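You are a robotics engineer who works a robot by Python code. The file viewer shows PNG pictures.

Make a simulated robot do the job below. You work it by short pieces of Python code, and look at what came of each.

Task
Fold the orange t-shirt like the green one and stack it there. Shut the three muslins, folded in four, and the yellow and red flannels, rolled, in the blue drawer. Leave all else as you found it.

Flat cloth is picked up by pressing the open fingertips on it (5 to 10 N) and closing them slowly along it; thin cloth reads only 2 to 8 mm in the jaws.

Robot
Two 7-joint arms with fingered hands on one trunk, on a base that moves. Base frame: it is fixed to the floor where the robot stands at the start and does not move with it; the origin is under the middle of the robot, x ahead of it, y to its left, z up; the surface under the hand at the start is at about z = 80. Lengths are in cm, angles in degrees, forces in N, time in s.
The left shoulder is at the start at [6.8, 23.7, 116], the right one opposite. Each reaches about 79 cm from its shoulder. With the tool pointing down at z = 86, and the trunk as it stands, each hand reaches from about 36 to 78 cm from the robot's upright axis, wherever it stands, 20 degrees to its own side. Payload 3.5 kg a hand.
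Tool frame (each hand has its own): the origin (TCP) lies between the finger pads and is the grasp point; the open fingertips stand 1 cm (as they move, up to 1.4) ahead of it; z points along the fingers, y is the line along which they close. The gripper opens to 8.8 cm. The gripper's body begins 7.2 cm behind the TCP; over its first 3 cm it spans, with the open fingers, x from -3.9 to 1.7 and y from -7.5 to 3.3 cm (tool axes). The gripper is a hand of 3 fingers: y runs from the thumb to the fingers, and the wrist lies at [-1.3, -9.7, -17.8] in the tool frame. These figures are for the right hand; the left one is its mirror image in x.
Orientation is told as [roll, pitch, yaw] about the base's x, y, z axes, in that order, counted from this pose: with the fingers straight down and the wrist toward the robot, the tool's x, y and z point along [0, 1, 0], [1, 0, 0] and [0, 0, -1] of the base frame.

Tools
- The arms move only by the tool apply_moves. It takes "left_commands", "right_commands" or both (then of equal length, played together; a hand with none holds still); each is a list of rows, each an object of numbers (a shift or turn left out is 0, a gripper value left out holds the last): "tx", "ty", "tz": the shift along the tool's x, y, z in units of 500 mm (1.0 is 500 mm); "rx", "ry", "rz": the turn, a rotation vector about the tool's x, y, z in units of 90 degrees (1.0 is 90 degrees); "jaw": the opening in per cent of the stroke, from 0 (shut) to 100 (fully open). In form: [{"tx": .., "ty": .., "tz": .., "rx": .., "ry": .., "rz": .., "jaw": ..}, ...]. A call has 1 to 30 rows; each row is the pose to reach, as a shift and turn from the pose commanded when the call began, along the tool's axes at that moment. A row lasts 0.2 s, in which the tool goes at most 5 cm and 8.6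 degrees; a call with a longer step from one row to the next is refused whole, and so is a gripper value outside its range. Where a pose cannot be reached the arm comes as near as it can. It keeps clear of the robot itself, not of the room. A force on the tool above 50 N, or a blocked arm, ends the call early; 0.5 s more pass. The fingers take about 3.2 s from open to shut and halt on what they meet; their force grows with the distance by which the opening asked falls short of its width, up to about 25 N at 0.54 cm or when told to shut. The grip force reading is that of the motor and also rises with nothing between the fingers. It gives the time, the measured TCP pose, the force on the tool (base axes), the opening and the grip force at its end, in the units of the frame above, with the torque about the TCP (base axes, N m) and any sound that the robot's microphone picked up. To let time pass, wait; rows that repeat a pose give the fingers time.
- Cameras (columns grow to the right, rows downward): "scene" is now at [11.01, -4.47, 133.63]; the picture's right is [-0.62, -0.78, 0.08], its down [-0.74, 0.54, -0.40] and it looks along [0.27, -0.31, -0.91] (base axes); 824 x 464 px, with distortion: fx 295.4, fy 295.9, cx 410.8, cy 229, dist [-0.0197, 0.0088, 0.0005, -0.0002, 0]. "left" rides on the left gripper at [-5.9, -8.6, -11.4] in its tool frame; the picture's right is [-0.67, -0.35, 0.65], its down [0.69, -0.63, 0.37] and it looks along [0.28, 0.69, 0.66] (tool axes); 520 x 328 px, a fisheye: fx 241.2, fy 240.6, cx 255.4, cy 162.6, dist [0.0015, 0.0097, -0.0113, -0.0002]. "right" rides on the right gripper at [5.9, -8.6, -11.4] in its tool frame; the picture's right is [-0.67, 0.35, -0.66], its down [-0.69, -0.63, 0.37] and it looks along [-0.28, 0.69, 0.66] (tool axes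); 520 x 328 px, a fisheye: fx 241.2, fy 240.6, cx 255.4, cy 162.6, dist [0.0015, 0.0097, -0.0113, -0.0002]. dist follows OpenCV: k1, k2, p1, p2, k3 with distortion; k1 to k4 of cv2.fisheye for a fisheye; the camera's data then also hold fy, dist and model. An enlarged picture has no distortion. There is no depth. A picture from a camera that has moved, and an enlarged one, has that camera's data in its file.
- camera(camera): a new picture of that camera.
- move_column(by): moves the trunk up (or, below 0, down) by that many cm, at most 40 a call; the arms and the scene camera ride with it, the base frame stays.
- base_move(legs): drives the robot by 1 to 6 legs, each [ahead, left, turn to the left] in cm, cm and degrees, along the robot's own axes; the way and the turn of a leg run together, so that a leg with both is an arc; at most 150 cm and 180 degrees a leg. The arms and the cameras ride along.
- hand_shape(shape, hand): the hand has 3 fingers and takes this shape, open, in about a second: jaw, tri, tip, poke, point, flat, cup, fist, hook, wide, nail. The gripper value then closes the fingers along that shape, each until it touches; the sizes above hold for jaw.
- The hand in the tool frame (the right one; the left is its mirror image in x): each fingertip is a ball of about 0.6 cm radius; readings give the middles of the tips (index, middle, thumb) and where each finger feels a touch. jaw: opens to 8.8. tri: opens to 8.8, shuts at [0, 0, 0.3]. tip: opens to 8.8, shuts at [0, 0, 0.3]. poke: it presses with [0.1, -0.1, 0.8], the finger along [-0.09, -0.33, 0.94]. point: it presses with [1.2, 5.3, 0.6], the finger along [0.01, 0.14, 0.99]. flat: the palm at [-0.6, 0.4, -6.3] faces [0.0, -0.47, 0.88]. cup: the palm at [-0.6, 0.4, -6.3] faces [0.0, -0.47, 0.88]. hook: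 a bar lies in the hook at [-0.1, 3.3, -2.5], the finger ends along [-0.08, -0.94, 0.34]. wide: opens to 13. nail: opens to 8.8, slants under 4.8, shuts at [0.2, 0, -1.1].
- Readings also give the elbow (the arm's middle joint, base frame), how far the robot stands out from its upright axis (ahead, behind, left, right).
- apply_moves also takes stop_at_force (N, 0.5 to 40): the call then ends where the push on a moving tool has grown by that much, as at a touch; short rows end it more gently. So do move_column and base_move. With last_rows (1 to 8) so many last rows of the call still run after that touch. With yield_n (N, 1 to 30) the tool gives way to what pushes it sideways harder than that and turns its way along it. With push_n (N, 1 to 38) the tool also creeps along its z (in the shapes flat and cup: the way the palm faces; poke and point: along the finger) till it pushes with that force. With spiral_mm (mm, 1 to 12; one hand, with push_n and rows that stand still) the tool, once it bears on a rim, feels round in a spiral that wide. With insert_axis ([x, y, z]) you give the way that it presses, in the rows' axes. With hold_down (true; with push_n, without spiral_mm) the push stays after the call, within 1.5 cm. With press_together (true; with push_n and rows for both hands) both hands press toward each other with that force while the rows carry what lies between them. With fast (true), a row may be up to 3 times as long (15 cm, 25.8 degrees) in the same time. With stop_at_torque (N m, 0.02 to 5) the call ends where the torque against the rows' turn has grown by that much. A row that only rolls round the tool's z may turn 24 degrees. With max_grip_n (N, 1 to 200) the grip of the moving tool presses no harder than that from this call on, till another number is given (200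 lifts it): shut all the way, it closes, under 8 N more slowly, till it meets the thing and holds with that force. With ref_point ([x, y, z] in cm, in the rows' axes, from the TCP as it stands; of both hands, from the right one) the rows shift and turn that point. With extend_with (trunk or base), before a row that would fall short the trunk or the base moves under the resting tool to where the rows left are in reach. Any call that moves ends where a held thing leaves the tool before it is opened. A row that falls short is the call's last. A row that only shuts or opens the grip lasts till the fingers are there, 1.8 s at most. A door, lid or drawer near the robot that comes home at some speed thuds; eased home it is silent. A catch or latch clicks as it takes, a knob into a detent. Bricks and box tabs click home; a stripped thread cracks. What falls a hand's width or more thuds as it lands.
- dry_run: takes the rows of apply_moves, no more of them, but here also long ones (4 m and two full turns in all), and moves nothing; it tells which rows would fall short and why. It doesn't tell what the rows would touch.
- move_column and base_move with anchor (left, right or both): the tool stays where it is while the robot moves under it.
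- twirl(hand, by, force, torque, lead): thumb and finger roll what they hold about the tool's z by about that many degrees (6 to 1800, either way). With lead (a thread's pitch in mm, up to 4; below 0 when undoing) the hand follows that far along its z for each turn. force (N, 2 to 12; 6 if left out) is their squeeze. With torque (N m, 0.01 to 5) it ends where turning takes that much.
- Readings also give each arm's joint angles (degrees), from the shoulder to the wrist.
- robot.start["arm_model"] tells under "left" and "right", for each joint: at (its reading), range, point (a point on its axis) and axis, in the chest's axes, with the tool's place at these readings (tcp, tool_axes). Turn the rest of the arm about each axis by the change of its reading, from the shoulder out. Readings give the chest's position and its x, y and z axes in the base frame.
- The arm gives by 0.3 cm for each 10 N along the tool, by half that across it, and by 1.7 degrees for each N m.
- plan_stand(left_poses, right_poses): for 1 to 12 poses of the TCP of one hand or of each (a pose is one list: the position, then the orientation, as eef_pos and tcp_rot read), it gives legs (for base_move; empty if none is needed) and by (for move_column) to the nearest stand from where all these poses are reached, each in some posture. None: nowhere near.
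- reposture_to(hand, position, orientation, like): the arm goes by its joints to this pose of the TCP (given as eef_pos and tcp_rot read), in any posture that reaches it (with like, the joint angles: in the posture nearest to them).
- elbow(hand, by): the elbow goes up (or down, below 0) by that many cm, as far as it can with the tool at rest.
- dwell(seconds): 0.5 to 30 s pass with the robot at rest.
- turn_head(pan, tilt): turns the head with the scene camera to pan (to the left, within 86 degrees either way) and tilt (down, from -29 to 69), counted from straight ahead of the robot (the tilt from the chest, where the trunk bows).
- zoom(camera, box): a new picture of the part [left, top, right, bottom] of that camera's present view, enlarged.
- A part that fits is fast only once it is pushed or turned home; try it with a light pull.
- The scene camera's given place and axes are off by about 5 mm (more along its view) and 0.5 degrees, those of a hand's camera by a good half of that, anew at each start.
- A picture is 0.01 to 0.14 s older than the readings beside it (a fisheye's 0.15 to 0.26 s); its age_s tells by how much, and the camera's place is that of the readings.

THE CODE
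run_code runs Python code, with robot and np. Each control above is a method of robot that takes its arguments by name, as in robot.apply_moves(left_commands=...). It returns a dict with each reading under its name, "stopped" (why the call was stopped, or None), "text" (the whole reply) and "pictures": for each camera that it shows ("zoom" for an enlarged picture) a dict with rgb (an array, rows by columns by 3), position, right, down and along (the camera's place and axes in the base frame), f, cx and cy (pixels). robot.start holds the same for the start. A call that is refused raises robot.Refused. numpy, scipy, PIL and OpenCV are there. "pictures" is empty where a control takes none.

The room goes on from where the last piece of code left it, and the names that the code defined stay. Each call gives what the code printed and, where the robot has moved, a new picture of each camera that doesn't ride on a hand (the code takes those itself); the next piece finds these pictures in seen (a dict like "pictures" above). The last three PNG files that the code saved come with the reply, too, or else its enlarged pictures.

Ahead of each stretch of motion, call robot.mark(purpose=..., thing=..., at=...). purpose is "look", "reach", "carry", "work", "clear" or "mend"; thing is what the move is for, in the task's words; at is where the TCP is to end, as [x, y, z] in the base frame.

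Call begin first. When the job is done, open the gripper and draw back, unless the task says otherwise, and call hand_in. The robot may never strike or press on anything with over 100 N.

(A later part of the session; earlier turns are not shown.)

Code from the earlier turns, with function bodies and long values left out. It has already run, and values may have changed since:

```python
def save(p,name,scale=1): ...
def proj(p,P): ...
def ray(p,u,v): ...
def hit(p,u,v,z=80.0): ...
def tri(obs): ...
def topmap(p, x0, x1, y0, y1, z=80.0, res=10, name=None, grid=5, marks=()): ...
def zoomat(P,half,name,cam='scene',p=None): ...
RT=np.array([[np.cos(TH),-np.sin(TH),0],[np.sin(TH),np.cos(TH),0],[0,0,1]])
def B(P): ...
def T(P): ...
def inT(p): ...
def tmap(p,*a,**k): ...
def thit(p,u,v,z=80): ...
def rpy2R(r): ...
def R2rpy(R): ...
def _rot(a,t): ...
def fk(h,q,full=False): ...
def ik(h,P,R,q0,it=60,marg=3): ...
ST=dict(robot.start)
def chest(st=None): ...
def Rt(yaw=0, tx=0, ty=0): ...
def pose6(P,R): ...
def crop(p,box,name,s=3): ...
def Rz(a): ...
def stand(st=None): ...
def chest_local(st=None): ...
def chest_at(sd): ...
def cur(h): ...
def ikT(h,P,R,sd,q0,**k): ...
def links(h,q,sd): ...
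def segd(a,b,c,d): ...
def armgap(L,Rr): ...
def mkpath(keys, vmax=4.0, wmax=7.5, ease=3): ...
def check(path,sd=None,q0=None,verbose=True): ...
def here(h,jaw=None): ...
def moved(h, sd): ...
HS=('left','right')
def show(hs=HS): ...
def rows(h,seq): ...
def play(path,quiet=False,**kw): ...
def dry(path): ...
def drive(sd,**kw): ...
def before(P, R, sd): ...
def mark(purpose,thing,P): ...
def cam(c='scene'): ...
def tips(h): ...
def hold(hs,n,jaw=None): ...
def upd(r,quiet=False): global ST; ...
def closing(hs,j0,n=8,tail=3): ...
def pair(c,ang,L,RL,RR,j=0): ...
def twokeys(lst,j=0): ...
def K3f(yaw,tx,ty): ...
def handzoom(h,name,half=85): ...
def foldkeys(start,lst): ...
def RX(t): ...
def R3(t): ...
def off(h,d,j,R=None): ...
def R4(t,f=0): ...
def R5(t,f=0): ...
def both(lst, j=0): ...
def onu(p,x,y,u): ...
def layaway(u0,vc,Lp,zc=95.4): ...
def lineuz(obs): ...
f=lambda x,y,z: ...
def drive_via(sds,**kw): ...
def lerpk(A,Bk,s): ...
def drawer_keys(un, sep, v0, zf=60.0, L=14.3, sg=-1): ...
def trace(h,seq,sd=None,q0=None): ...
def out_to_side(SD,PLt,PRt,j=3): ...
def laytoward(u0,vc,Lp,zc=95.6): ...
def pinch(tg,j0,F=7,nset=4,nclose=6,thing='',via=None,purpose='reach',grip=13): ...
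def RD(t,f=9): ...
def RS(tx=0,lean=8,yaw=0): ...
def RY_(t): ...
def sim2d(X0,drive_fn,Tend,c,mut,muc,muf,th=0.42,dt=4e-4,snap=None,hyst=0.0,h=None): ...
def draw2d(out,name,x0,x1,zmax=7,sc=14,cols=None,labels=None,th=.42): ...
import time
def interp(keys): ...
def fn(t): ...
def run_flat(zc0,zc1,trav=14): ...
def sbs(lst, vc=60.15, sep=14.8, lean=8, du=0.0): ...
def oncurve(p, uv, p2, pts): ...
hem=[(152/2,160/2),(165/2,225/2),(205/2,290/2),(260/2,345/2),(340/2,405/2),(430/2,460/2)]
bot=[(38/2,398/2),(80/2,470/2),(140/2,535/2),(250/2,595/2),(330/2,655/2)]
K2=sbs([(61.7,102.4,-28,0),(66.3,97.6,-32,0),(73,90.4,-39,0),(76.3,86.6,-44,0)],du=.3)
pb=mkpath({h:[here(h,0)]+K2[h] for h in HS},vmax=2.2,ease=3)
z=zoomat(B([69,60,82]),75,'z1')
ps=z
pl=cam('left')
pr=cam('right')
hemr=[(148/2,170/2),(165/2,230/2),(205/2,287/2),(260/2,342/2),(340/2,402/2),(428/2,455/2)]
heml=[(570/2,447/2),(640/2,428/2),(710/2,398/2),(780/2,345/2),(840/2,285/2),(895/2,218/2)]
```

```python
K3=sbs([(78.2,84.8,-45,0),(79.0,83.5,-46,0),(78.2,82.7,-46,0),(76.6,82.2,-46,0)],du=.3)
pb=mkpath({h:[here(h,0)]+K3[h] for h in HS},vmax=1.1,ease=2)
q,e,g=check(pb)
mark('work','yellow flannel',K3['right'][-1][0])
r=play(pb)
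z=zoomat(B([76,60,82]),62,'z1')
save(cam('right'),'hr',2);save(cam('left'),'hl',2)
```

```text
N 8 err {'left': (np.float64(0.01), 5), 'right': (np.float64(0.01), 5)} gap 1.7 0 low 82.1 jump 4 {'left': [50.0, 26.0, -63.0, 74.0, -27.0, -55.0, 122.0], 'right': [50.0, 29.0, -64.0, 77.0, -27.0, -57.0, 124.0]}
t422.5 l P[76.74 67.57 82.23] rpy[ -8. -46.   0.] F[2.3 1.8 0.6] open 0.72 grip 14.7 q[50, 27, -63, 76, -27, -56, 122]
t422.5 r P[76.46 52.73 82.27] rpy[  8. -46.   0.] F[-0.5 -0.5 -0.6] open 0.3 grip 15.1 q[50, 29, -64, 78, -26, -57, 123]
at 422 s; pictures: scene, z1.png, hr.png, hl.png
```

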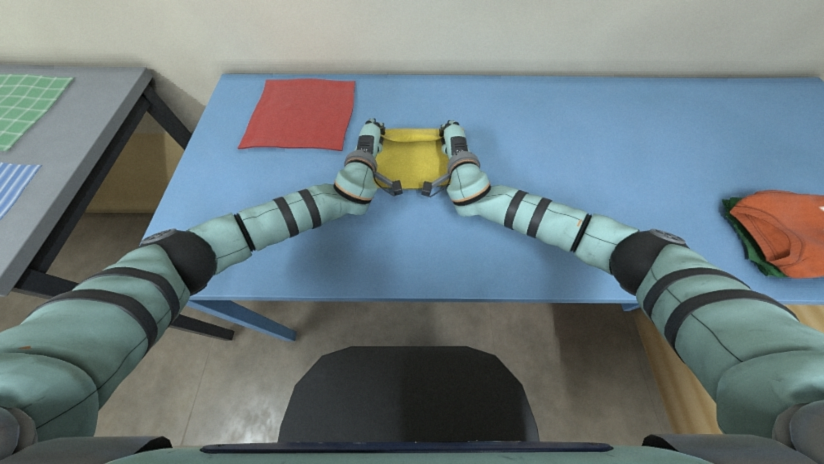

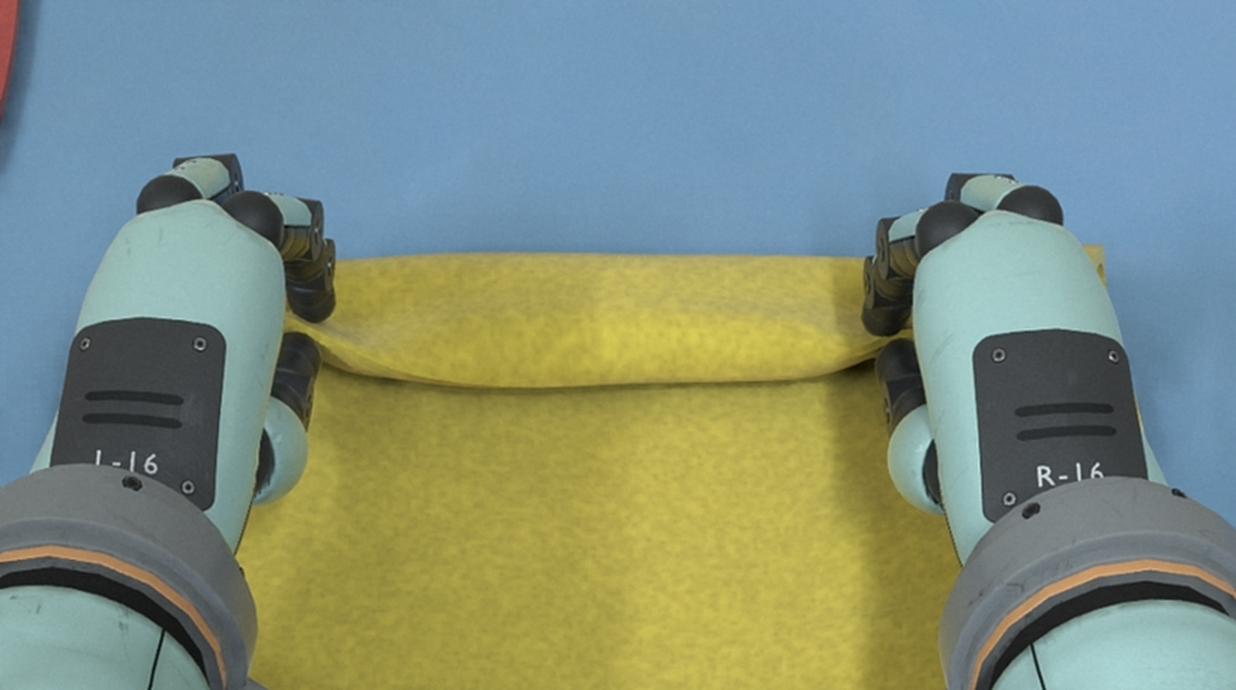

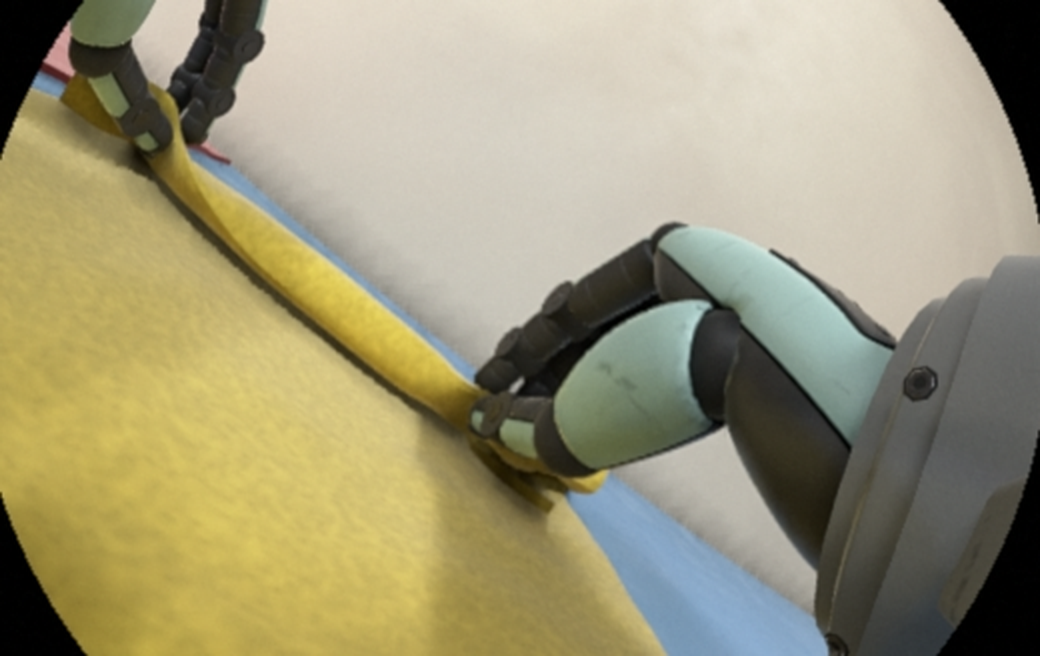

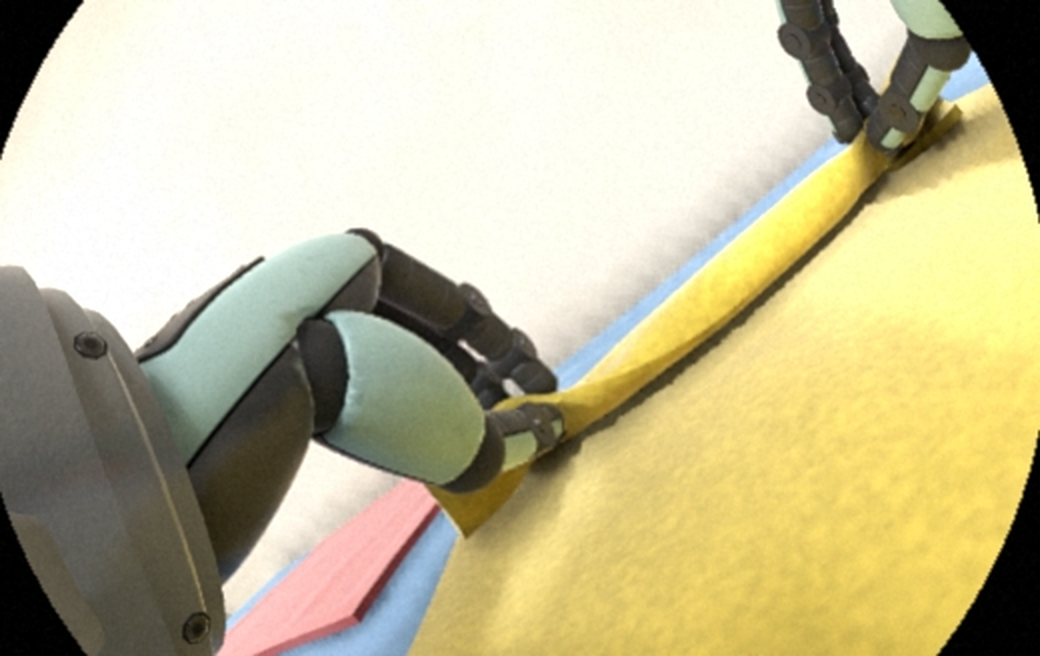

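```python
a=robot.zoom(camera='right',box=[10,20,120,110])['pictures']['zoom'];save(a,'a',1.4)
b=robot.zoom(camera='right',box=[215,190,325,280])['pictures']['zoom'];save(b,'b',1.4)
c=robot.zoom(camera='left',box=[400,30,510,120])['pictures']['zoom'];save(c,'c',1.4)
```

```text
at 422 s; pictures: a.png, b.png, c.png
```

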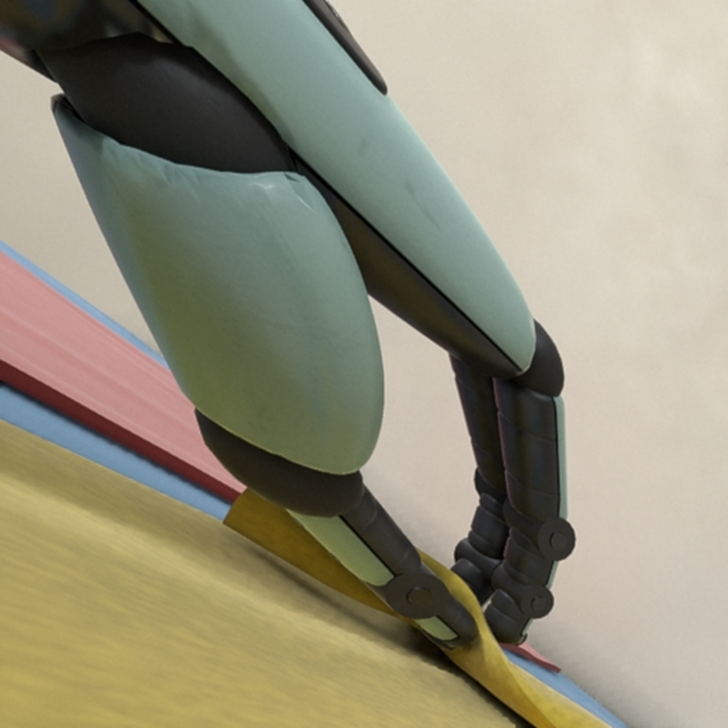

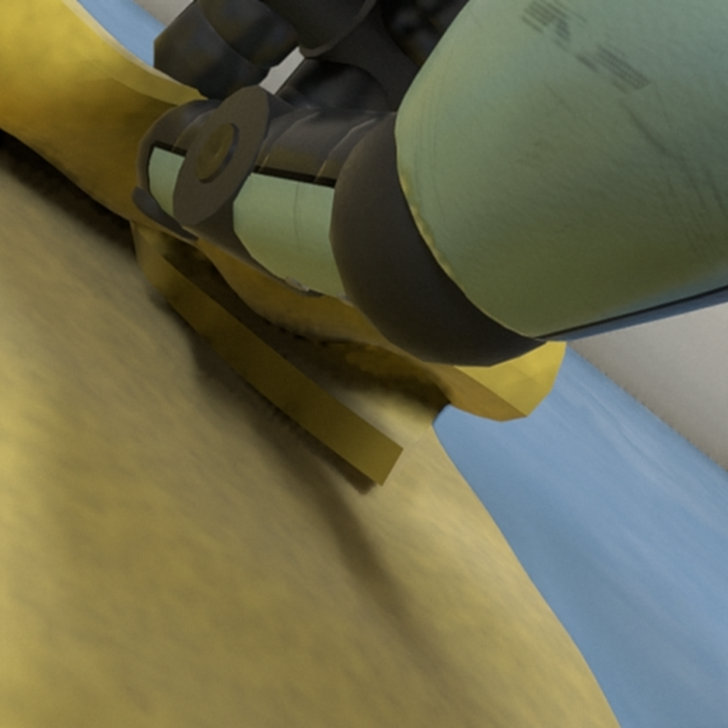

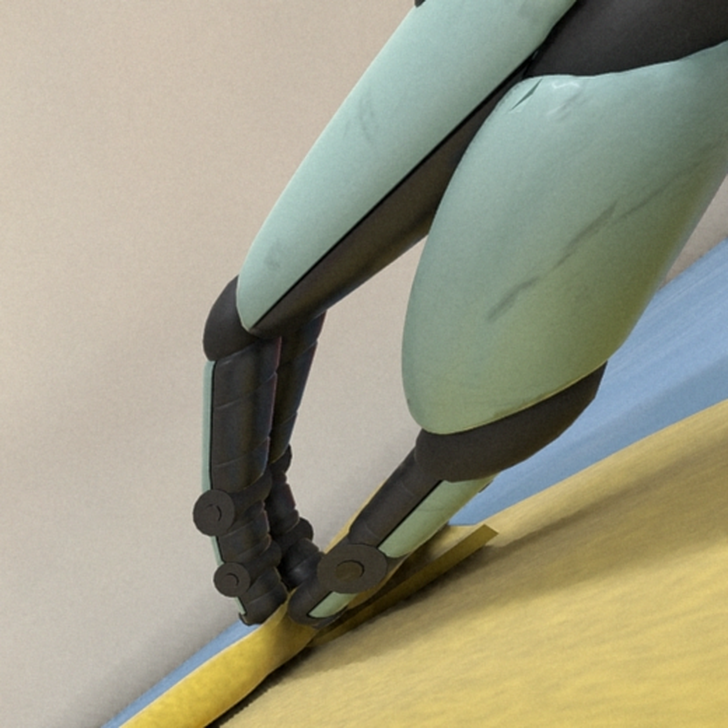

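```python
def digits(u,z,tx,w):
    a=np.clip(w/8.8,0,1)
    Fi=np.array([[.6,.3],[2.0,-1.2],[2.9,-3.4],[2.6,-8]])*(1-a)+np.array([[5.0,.2],[5.5,-1.8],[5.1,-4.2],[2.6,-8]])*a
    Th=np.array([[-.6,.3],[-2.3,-1.6],[-4.2,-5.5]])*(1-a)+np.array([[-5,.1],[-5.1,-2.4],[-4.6,-6]])*a
    e=np.exp(-1j*np.radians(tx));f=lambda P:u+1j*z+(P[:,0]-1j*P[:,1])*e
    F_,T_=f(Fi),f(Th)
    return np.array([[F_[0],F_[1]],[F_[1],F_[2]],[F_[2],F_[3]],[T_[0],T_[1]],[T_[1],T_[2]]])
def tcp_for(fu,fz,tx,w):
    p=digits(0,0,tx,w)[0,0];return fu-p.real,fz-p.imag
def core_state(N,c,hem=3.8):
    h=25/(N-1);i0=int(round(hem/h));X0=np.stack([np.linspace(0,25,N),np.full(N,.21)],1)
    k=interp([(0,i0*h,.21),(1,-1.6,7.5),(2.0,-12,17),(2.6,-16,23),(3.4,-16,23),(3.8,-14.5,21),(5.2,-3,9.5),(6,2.6,4.2),(6.4,2.8,3.6),(7,1.0,2.8),(7.5,-0.6,1.9),(8,-0.6,1.9)])
    def fn(t):
        a=k(t);return None,([i0],np.array([a[0]+1j*a[1]]))
    Z=sim2d(X0,fn,7.8,[1.4],.5,.8,1.)[-1][1][0];Z=Z-Z[-1].real+63.5
    return np.stack([Z.real,Z.imag],1)
XS={n:core_state(n,1.5) for n in (14,21)}
P_=[(1.5,.5,.6,1.),(1.8,.5,.6,1.),(2.1,.5,.6,1.),(1.8,.4,.8,1.),(1.8,.5,1.0,1.5)]
c_,mt,mc,mf=[np.array(a) for a in zip(*P_)];lab=[str(p) for p in P_]
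outs=[]
for n in XS:
    o=sim2d(XS[n],lambda t:(None,None),1.5,c_,mt,mc,mf,snap=1.4);outs+=[o[0],o[-1]]
draw2d(outs,'s2',62,84,zmax=6.5,sc=11,labels=lab)
```

```text
at 422 s; pictures: s2.png
```

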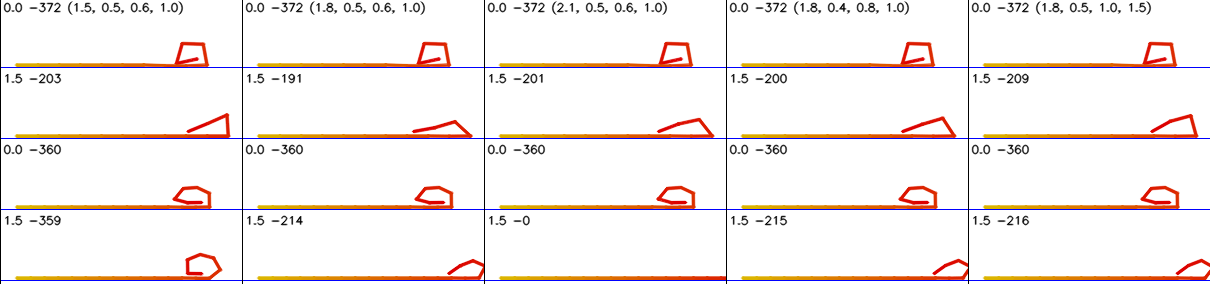

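```python
def ratchet(uc,ncy,r0=1.8,dr=.1,wg=1.7,t0=0,txf=28,txb=-46,adv=1.25,slack=.5,start=None,zl=.9):
    K=[start];t=t0;r=r0
    for i in range(ncy):
        wo=2*r+slack
        K+=[(t+.9,uc+.3,r+zl,-20,wo),(t+1.6,uc,r+.55,txf,wo),(t+2.4,uc-.2,r+.1,txf,wg),(t+3.0,uc-.2-adv*r*.5,r+.7,(txf+txb)/2,wg),(t+3.6,uc-.2-adv*r,r+.5,txb,wg)]
        uc=uc-.2-adv*r;t+=3.6;r+=dr;wg+=.1
    return K
def run_keys(X,K,Tend,snap=.1,P=None,**kw):
    k=interp(K);P=P or P_;c_,mt,mc,mf=[np.array(a) for a in zip(*P)]
    tt=np.arange(0,Tend+.03,.01);C=np.array([digits(*k(t)) for t in tt])
    def fn(t):
        a=t/.01;i=int(a);return C[i]+(C[i+1]-C[i])*(a-i),None
    return sim2d(X,fn,Tend,c_,mt,mc,mf,snap=snap,**kw)
X=XS[21];print(np.round(X[:11],1))
crest=X[3]
K=ratchet(crest[0]+2.3,7,start=(0,crest[0]-.1,crest[1]+.4,-46,1.6))
t0=time.time();o=run_keys(X,K,K[-1][0]);print(time.time()-t0)
sel=[x for x in o if round(x[0],1) in (0,.9,1.6,2.4,3.6,5.2,7.2,8.8,10.8,14.4,18,21.6,25.2)]
draw2d(sel[:-1] if len(sel)>13 else sel,'s2',60,84,zmax=6.5,sc=10,labels=lab)
```

```text
[[80.3  0.6]
 [79.   0.6]
 [77.8  0.9]
 [78.6  1.9]
 [79.9  2. ]
 [81.   1.5]
 [81.   0.2]
 [79.8  0.2]
 [78.5  0.2]
 [77.3  0.2]
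 [76.   0.2]]
12.534816026687622
at 422 s; pictures: s2.png
```

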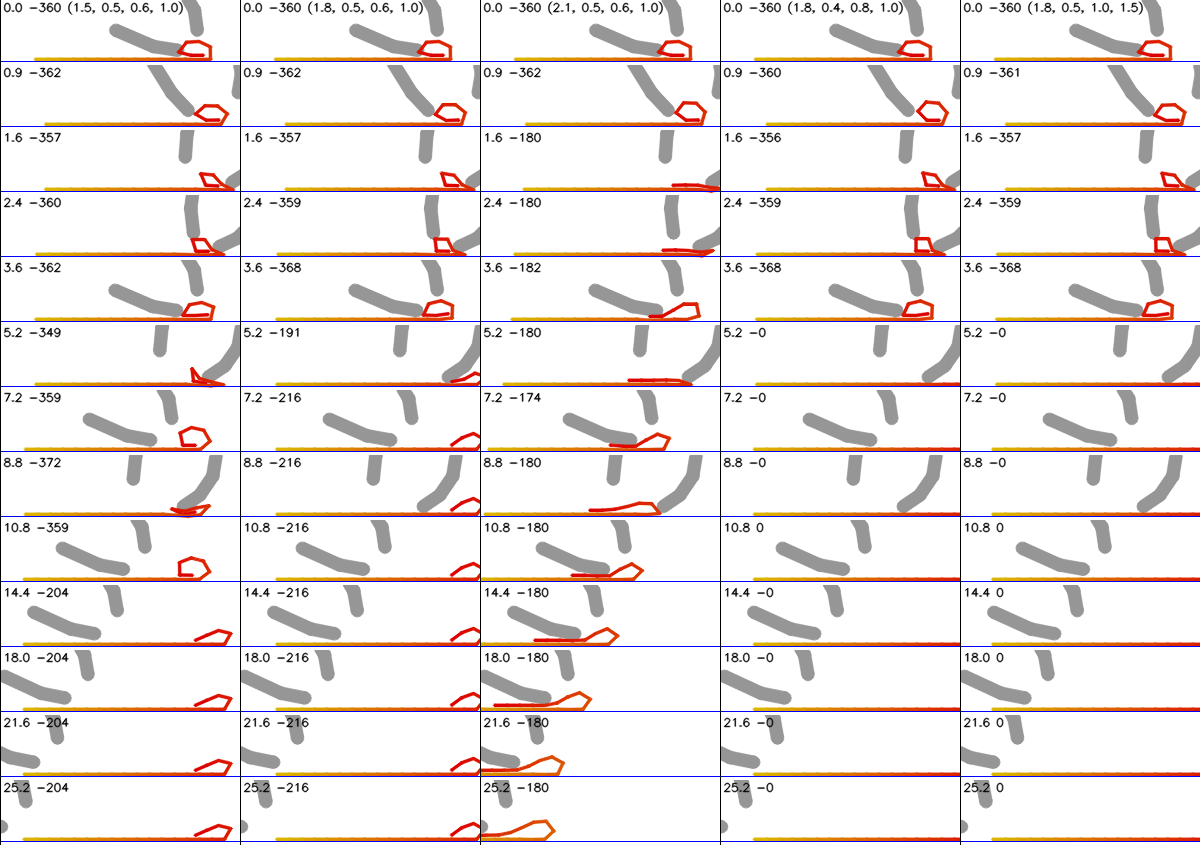

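```python
def plate_run(X,trav,P,z0=2.3,z1=3.3,hyst=0.):
    c_,mt,mc,mf=[np.array(a) for a in zip(*P)]
    Tm=trav/8
    k=interp([(0,0,z0),(.3,0,z0),(.3+Tm,-trav,z0+(z1-z0)*trav/30),(.6+Tm,-trav,z0+(z1-z0)*trav/30),(1.6+Tm,-trav,7),(4+Tm,-trav,7)])
    def fn(t):
        a=k(t);return np.array([[125+a[0]+1j*(a[1]+.6),60+a[0]+1j*(a[1]+.6)]]),None
    o=sim2d(X,fn,3.4+Tm,c_,mt,mc,mf,snap=.5+Tm,hyst=hyst)
    return o[1],o[-1]
P2=[(1.3,.5,.6,1.2),(1.5,.5,.6,1.2),(1.8,.5,.6,1.2),(2.1,.5,.6,1.2),(1.8,.5,1.0,1.2)]
outs=[]
for trav in (8,14,20,26,32): outs+=list(plate_run(XS[21],trav,P2))
draw2d(outs,'s2',58,84,zmax=6,sc=9,labels=[str(p) for p in P2])
```

```text
at 422 s; pictures: s2.png
```

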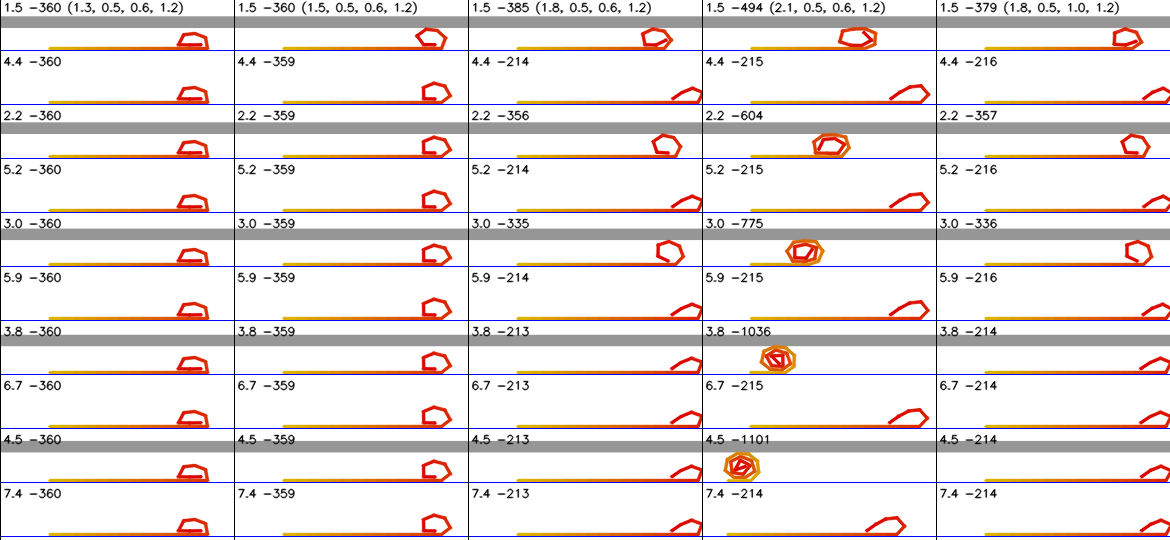

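```python
def fk_(fu,fz,tx,w):
    u,z=tcp_for(fu,fz,tx,w);return (u,z,tx,w)
print(np.round(digits(76.6,82.25,-46,.5)[[0,3],0],2))
K4=sbs([(75.4,82.2,-46,0)],du=.3)
pa=mkpath({h:[here(h,0)]+K4[h] for h in HS},vmax=.8,ease=1)
seq=[fk_(76.2,82.6,-40,1.2),fk_(76.25,82.55,-33,1.5),fk_(76.3,82.5,-26,1.9),fk_(76.3,82.5,-19,2.3),fk_(76.3,82.5,-14,2.7)]
print(np.round(seq,2))
pb=sbs(seq,du=.3)
path={h:pa[h]+pb[h] for h in HS}
check(path)
mark('work','yellow flannel',path['right'][-1][0])
r=play(path)
z=zoomat(B([76,60,82]),62,'z1')
save(cam('right'),'hr',2);save(cam('left'),'hl',2)
```

```text
[77.4 +82.66j 76.22+81.44j]
[[ 75.1   82.05 -40.     1.2 ]
 [ 74.96  82.05 -33.     1.5 ]
 [ 74.78  82.07 -26.     1.9 ]
 [ 74.56  82.19 -19.     2.3 ]
 [ 74.34  82.29 -14.     2.7 ]]
N 7 err {'left': (np.float64(0.01), 2), 'right': (np.float64(0.01), 2)} gap 1.7 0 low 82.1 jump 13 {'left': [60.0, 32.0, -62.0, 81.0, 33.0, -64.0, 93.0], 'right': [60.0, 35.0, -63.0, 83.0, 33.0, -64.0, 95.0]}
t424.3 l P[74.5  67.51 82.29] rpy[ -8. -14.  -0.] F[ 2.8  0.4 -0.4] open 2.83 grip 0.0 q[60, 32, -61, 82, 32, -64, 93]
t424.3 r P[74.21 52.76 82.24] rpy[  8. -14.   0.] F[ 0.4 -0.1 -0.4] open 2.58 grip 0.0 q[61, 36, -64, 84, 33, -64, 96]
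at 424 s; pictures: scene, z1.png, hr.png, hl.png
```

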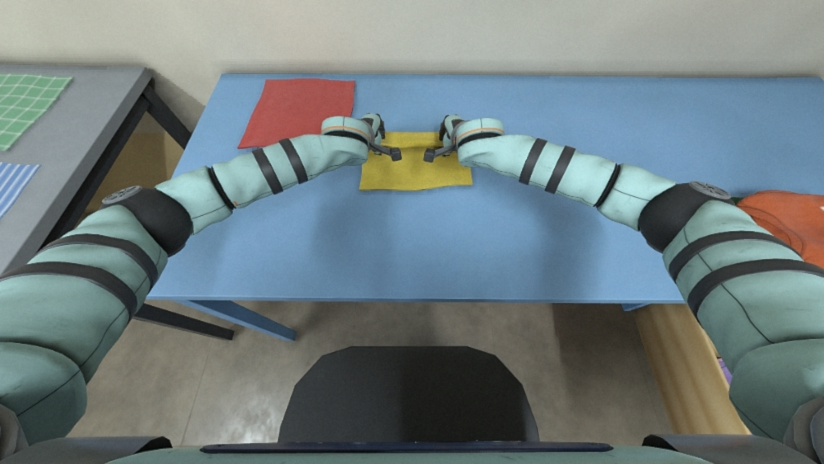

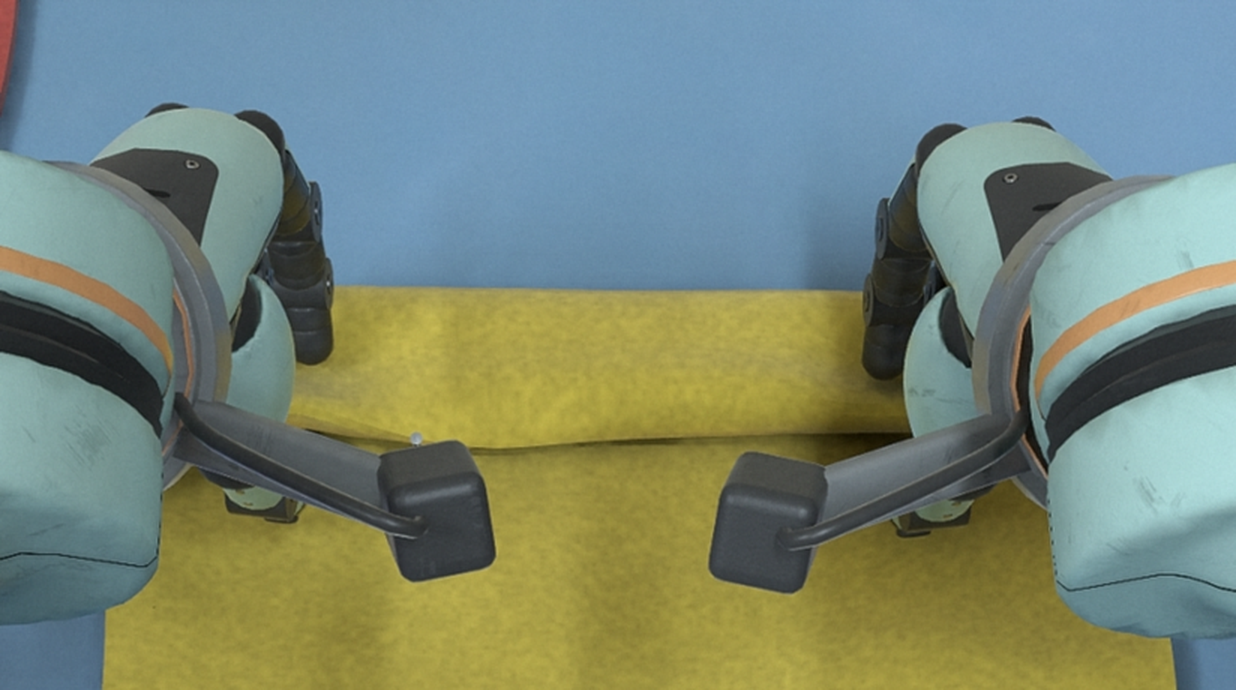

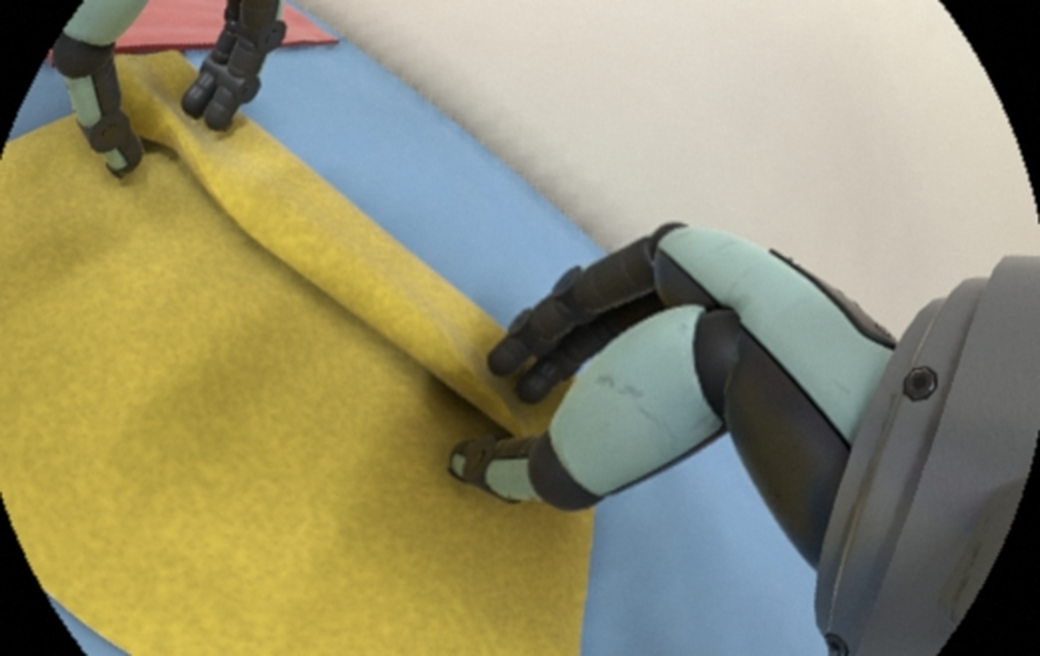

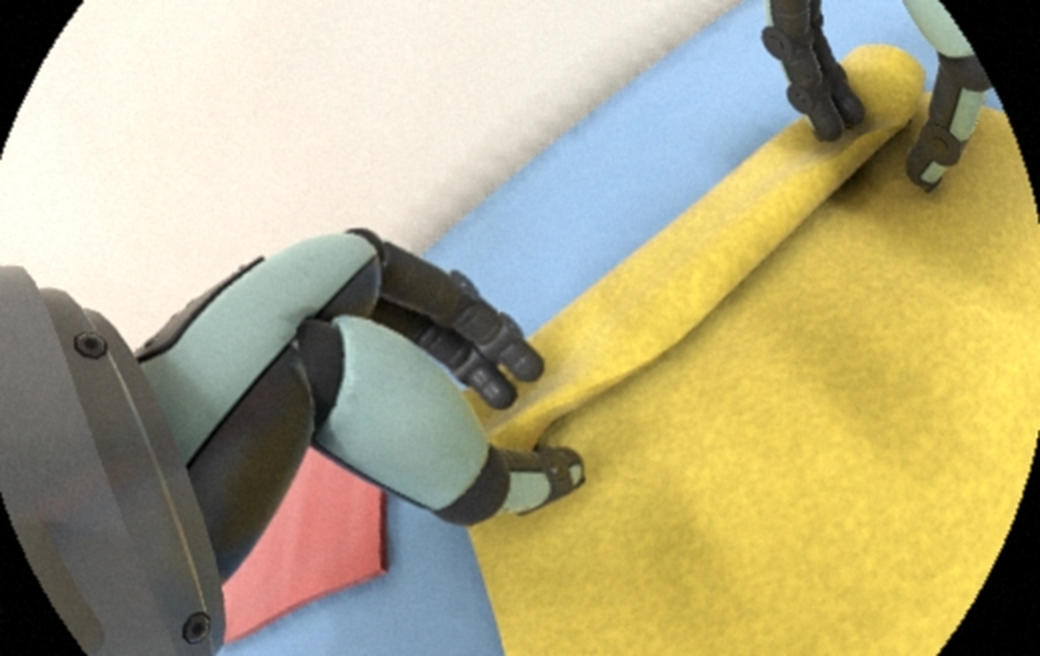

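```python
a=robot.zoom(camera='right',box=[30,10,140,110])['pictures']['zoom'];save(a,'a',1.4)
c=robot.zoom(camera='left',box=[390,10,500,110])['pictures']['zoom'];save(c,'c',1.4)
b=robot.zoom(camera='left',box=[215,160,325,260])['pictures']['zoom'];save(b,'b',1.4)
ps=z;pl=cam('left');pr=cam('right')
def sideray(p,uv):
    # ray in the (u,z) plane
    d=RT.T@ray(p,*uv);o_=T(p['position']);return o_,d
def sil(obs):
    # tangent lines in the u,z plane: print u at z=81 and 82
    for n,(p,uv) in obs.items():
        o_,d=sideray(p,uv);print(n,[np.round((o_+d*(zz-o_[2])/d[2])[:2],1).tolist() for zz in (80.4,81.2,82.0)])
sil({'s rear':(ps,(600/1.5,290/1.5)),'s front':(ps,(600/1.5,440/1.5)),'r rear':(pr,(370/2,222/2)),'r front':(pr,(330/2,298/2)),'l rear':(pl,(680/2,220/2)),'l front':(pl,(740/2,290/2))})
print(tips('left'),tips('right'))
```

```text
s rear [[79.5, 60.4], [78.6, 60.4], [77.8, 60.4]]
s front [[74.5, 60.4], [73.8, 60.4], [73.1, 60.4]]
r rear [[81.4, 60.7], [80.1, 60.4], [78.9, 60.2]]
r front [[75.8, 59.3], [74.9, 59.1], [74.1, 58.9]]
l rear [[80.4, 58.7], [79.2, 59.0], [78.1, 59.3]]
l front [[74.8, 59.6], [74.0, 59.9], [73.2, 60.1]]
[[76.40724015 66.98487764 82.54891594]
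 [76.40460662 68.3984627  82.32448259]
 [72.5323607  67.47692831 81.64111894]] [[76.0347717  53.22756393 82.46951776]
 [76.14376515 51.90521519 82.27454539]
 [72.31857015 52.7602335  81.59725158]]
at 424 s; pictures: a.png, c.png, b.png
```

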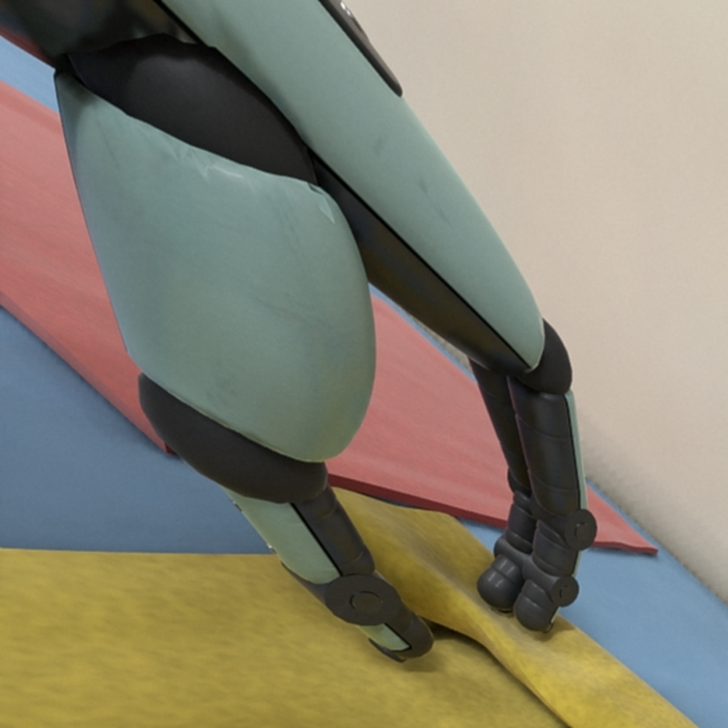

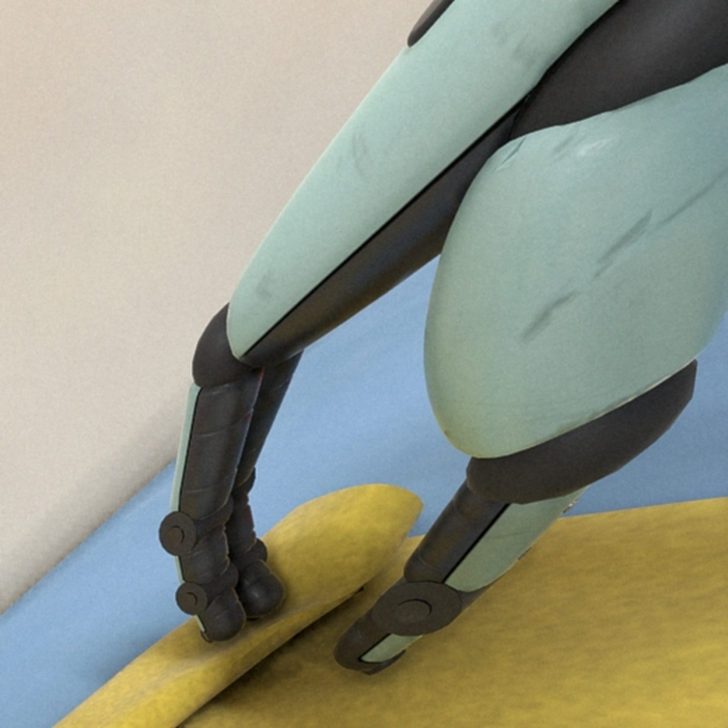

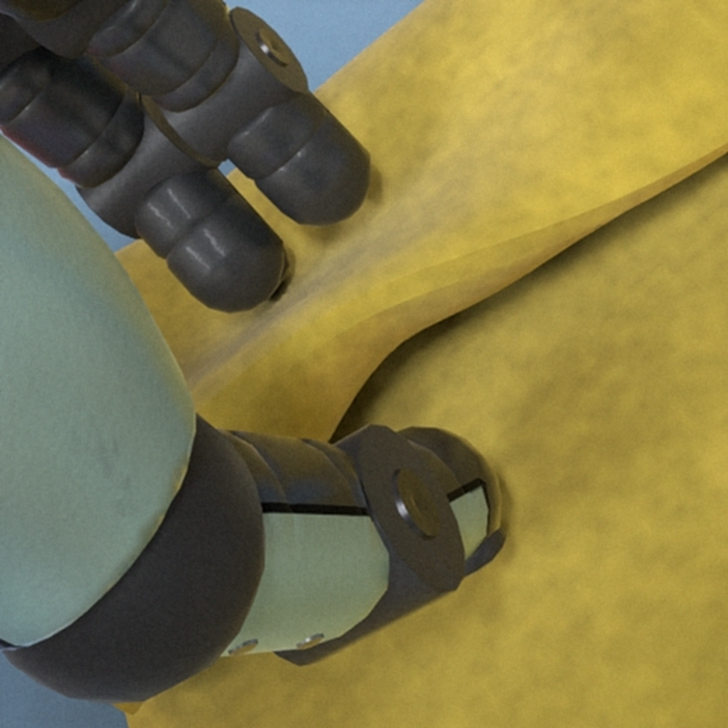

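```python
def band(N,rear=79.3,front=74.1,tail=63.5,th=.42):
    pts=np.array([[0,0]]*0+[[front+3.2,.21+th],[front+.7,.21+th],[front+.25,1.05],[front+.8,1.55],[rear-1,1.65],[rear-.25,1.0],[rear-.8,.21],[tail-3,.21]])
    s=np.r_[0,np.cumsum(np.linalg.norm(np.diff(pts,axis=0),axis=1))];h=25/(N-1)
    ss=np.linspace(0,s[-1],3000);C=np.stack([np.interp(ss,s,pts[:,0]),np.interp(ss,s,pts[:,1])],1);out=[C[0]];i=0
    while len(out)<N:
        d=np.linalg.norm(C[i:]-out[-1],axis=1);k=np.argmax(d>=h);i+=k;out.append(C[i])
    return np.array(out)
P_=[(1.0,.5,.6,1.),(1.25,.5,.6,1.),(1.5,.5,.6,1.),(1.25,.35,.8,.8),(1.25,.5,1.0,1.5)];lab=[str(p) for p in P_]
XB={}
for n in (14,18,21):
    X=band(n);Z=sim2d(X,lambda t:(None,None),1.,[1.2],.5,.6,1.)[-1][1][0];XB[n]=np.stack([Z.real,Z.imag],1);print(n,np.round([Z[-1].real,Z.real.max()+.2,Z.imag.max()+.2],1))
def fkey(t,fu,fz,tx,w): return (t,*fk_(fu,fz,tx,w))
# S1 scoop with the fingertips, thumb out of the way
K1=[fkey(0,81.5,.7,5,7.5),fkey(.4,80.0,.7,5,7.5),fkey(.8,78.6,1.2,5,7.5),fkey(1.2,77.0,2.6,0,7.5),fkey(1.6,74.5,3.8,-5,7.5),fkey(2.0,71.5,3.4,-10,7.5),fkey(2.4,70.2,2.9,-10,7.5),fkey(2.9,70.2,6,-10,7.5),fkey(4,70.2,6,-10,7.5)]
o=run_keys(XB[21],K1,3.8)
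draw2d([x for x in o if round(x[0],1) in (0,.6,.9,1.2,1.5,1.8,2.1,2.4,3.8)][:9],'s1',61,83,zmax=6.5,sc=11,labels=lab)
# S2 grip across and turn
K2=[(0,76.7,1.15,3,6.0),(1.4,75.8,1.15,3,1.8),(1.9,75.0,2.0,-15,1.8),(2.5,72.8,2.3,-44,1.8),(2.8,71.8,2.0,-46,1.8),(3.4,70.3,2.2,-15,3.5),(3.8,70.3,6,-10,4.5),(5,70.3,6,-10,4.5)]
o=run_keys(XB[21],K2,4.6)
draw2d([x for x in o if round(x[0],1) in (0,.7,1.4,1.9,2.5,2.8,3.1,3.4,4.6)][:9],'s2',61,83,zmax=6.5,sc=11,labels=lab)
```

```text
code122:24: RuntimeWarning: invalid value encountered in divide
  E=Z[:,1:]-Z[:,:-1];L=np.abs(E);U=E/L;dV=Vz[:,1:]-Vz[:,:-1]
code122:41: RuntimeWarning: invalid value encountered in divide
  D=Z[:,Ia]-Z[:,Ja];s=np.clip((D*U[:,Ja].conj()).real/L[:,Ja],0,1);D=D-s*E[:,Ja];d=np.abs(D)+1e-9;nn=D/d
14 [nan nan nan]
18 [61.5 78.8  1.7]
21 [61.3 79.   1.7]
at 424 s; pictures: s1.png, s2.png
```

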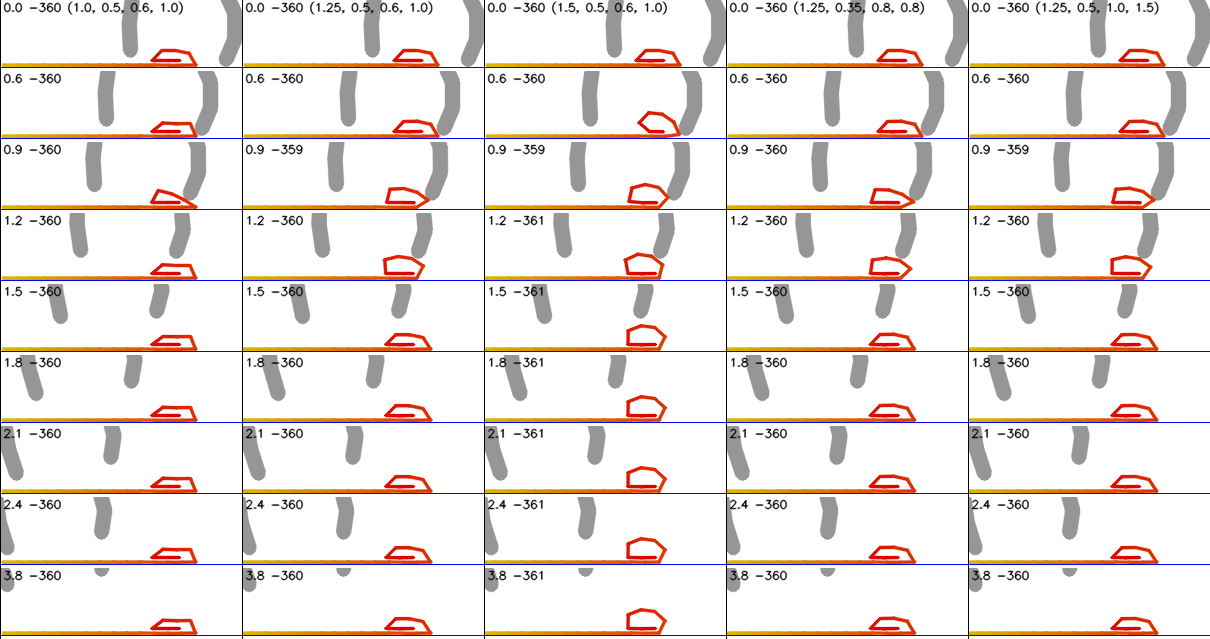

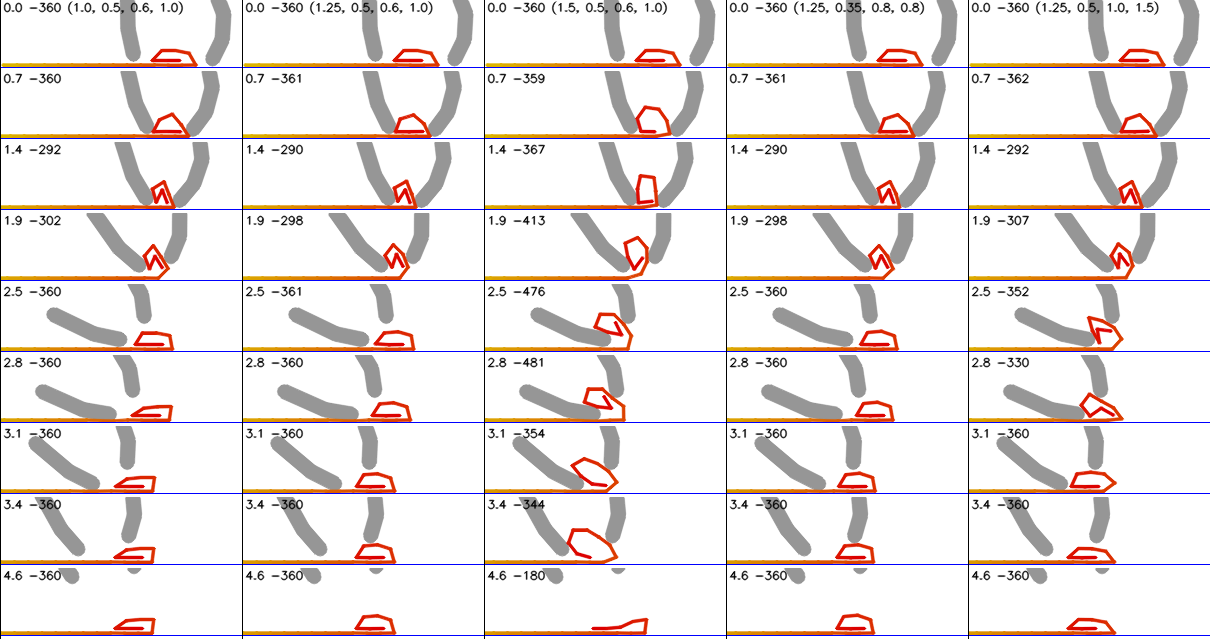

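```python
def tk_(t,tu,tz,tx,w):
    p=digits(0,0,tx,w)[3,0];return (t,tu-p.real,tz-p.imag,tx,w)
def run_multi(X,K,Tend,P,snap=.1):
    k=interp(K);c_,mt,mc,mf,hy=[np.array(a,float) for a in zip(*P)]
    tt=np.arange(0,Tend+.03,.01);C=np.array([digits(*k(t)) for t in tt])
    def fn(t):
        a=t/.01;i=int(a);return C[i]+(C[i+1]-C[i])*(a-i),None
    return sim2d(X,fn,Tend,c_,mt,mc,mf,snap=snap,hyst=Hy(hy))
class Hy:
    # per-batch hysteresis that behaves as a truthy array
    def __new__(cls,a):
        class A(np.ndarray):
            def __bool__(s): return True
        return np.asarray(a,float)[:,None].view(A)
P3=[(1.1,.5,.6,1.,0),(1.35,.5,.6,1.,0),(1.35,.4,.9,1.4,0),(1.6,.5,.6,1.,.5),(1.8,.5,.8,1.2,1.0)];lab=[str(p) for p in P3]
def flipkeys(tu,rise,wg=1.0,zt=1.8):
    w0=80.2-tu-1.2
    K=[tk_(0,tu,zt+1.2,13,w0),tk_(.4,tu,zt,14,w0)]
    if rise: K+=[tk_(.8,tu,zt,17,w0-1.0),tk_(1.2,tu,zt,2,w0-1.7),tk_(1.8,tu,zt,-15,wg)]
    else: K+=[tk_(.8,tu,zt,18,w0-1.0),tk_(1.8,tu,zt,14,wg)]
    u0=K[-1][1]
    K+=[(2.3,u0-.6,3.6,-20,wg),(2.9,u0-3.2,4.2,-40,wg),(3.5,u0-6.0,2.4,-46,wg),fkey(4.1,u0-5.8,3.0,-15,3),fkey(4.5,u0-8,2.9,-10,4),fkey(4.9,u0-9,6,-10,4),fkey(6,u0-9,6,-10,4)]
    return K
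for nm,K in (('s1',flipkeys(75.8,False,wg=1.3)),('s2',flipkeys(75.8,True,wg=1.1))):
    o=run_multi(XB[21],K,5.6,P3)
    draw2d([x for x in o if round(x[0],1) in (.4,.8,1.2,1.8,2.3,2.9,3.5,4.1,5.5)],nm,61,83,zmax=6.5,sc=11,labels=lab)
```

```text
at 424 s; pictures: s1.png, s2.png
```

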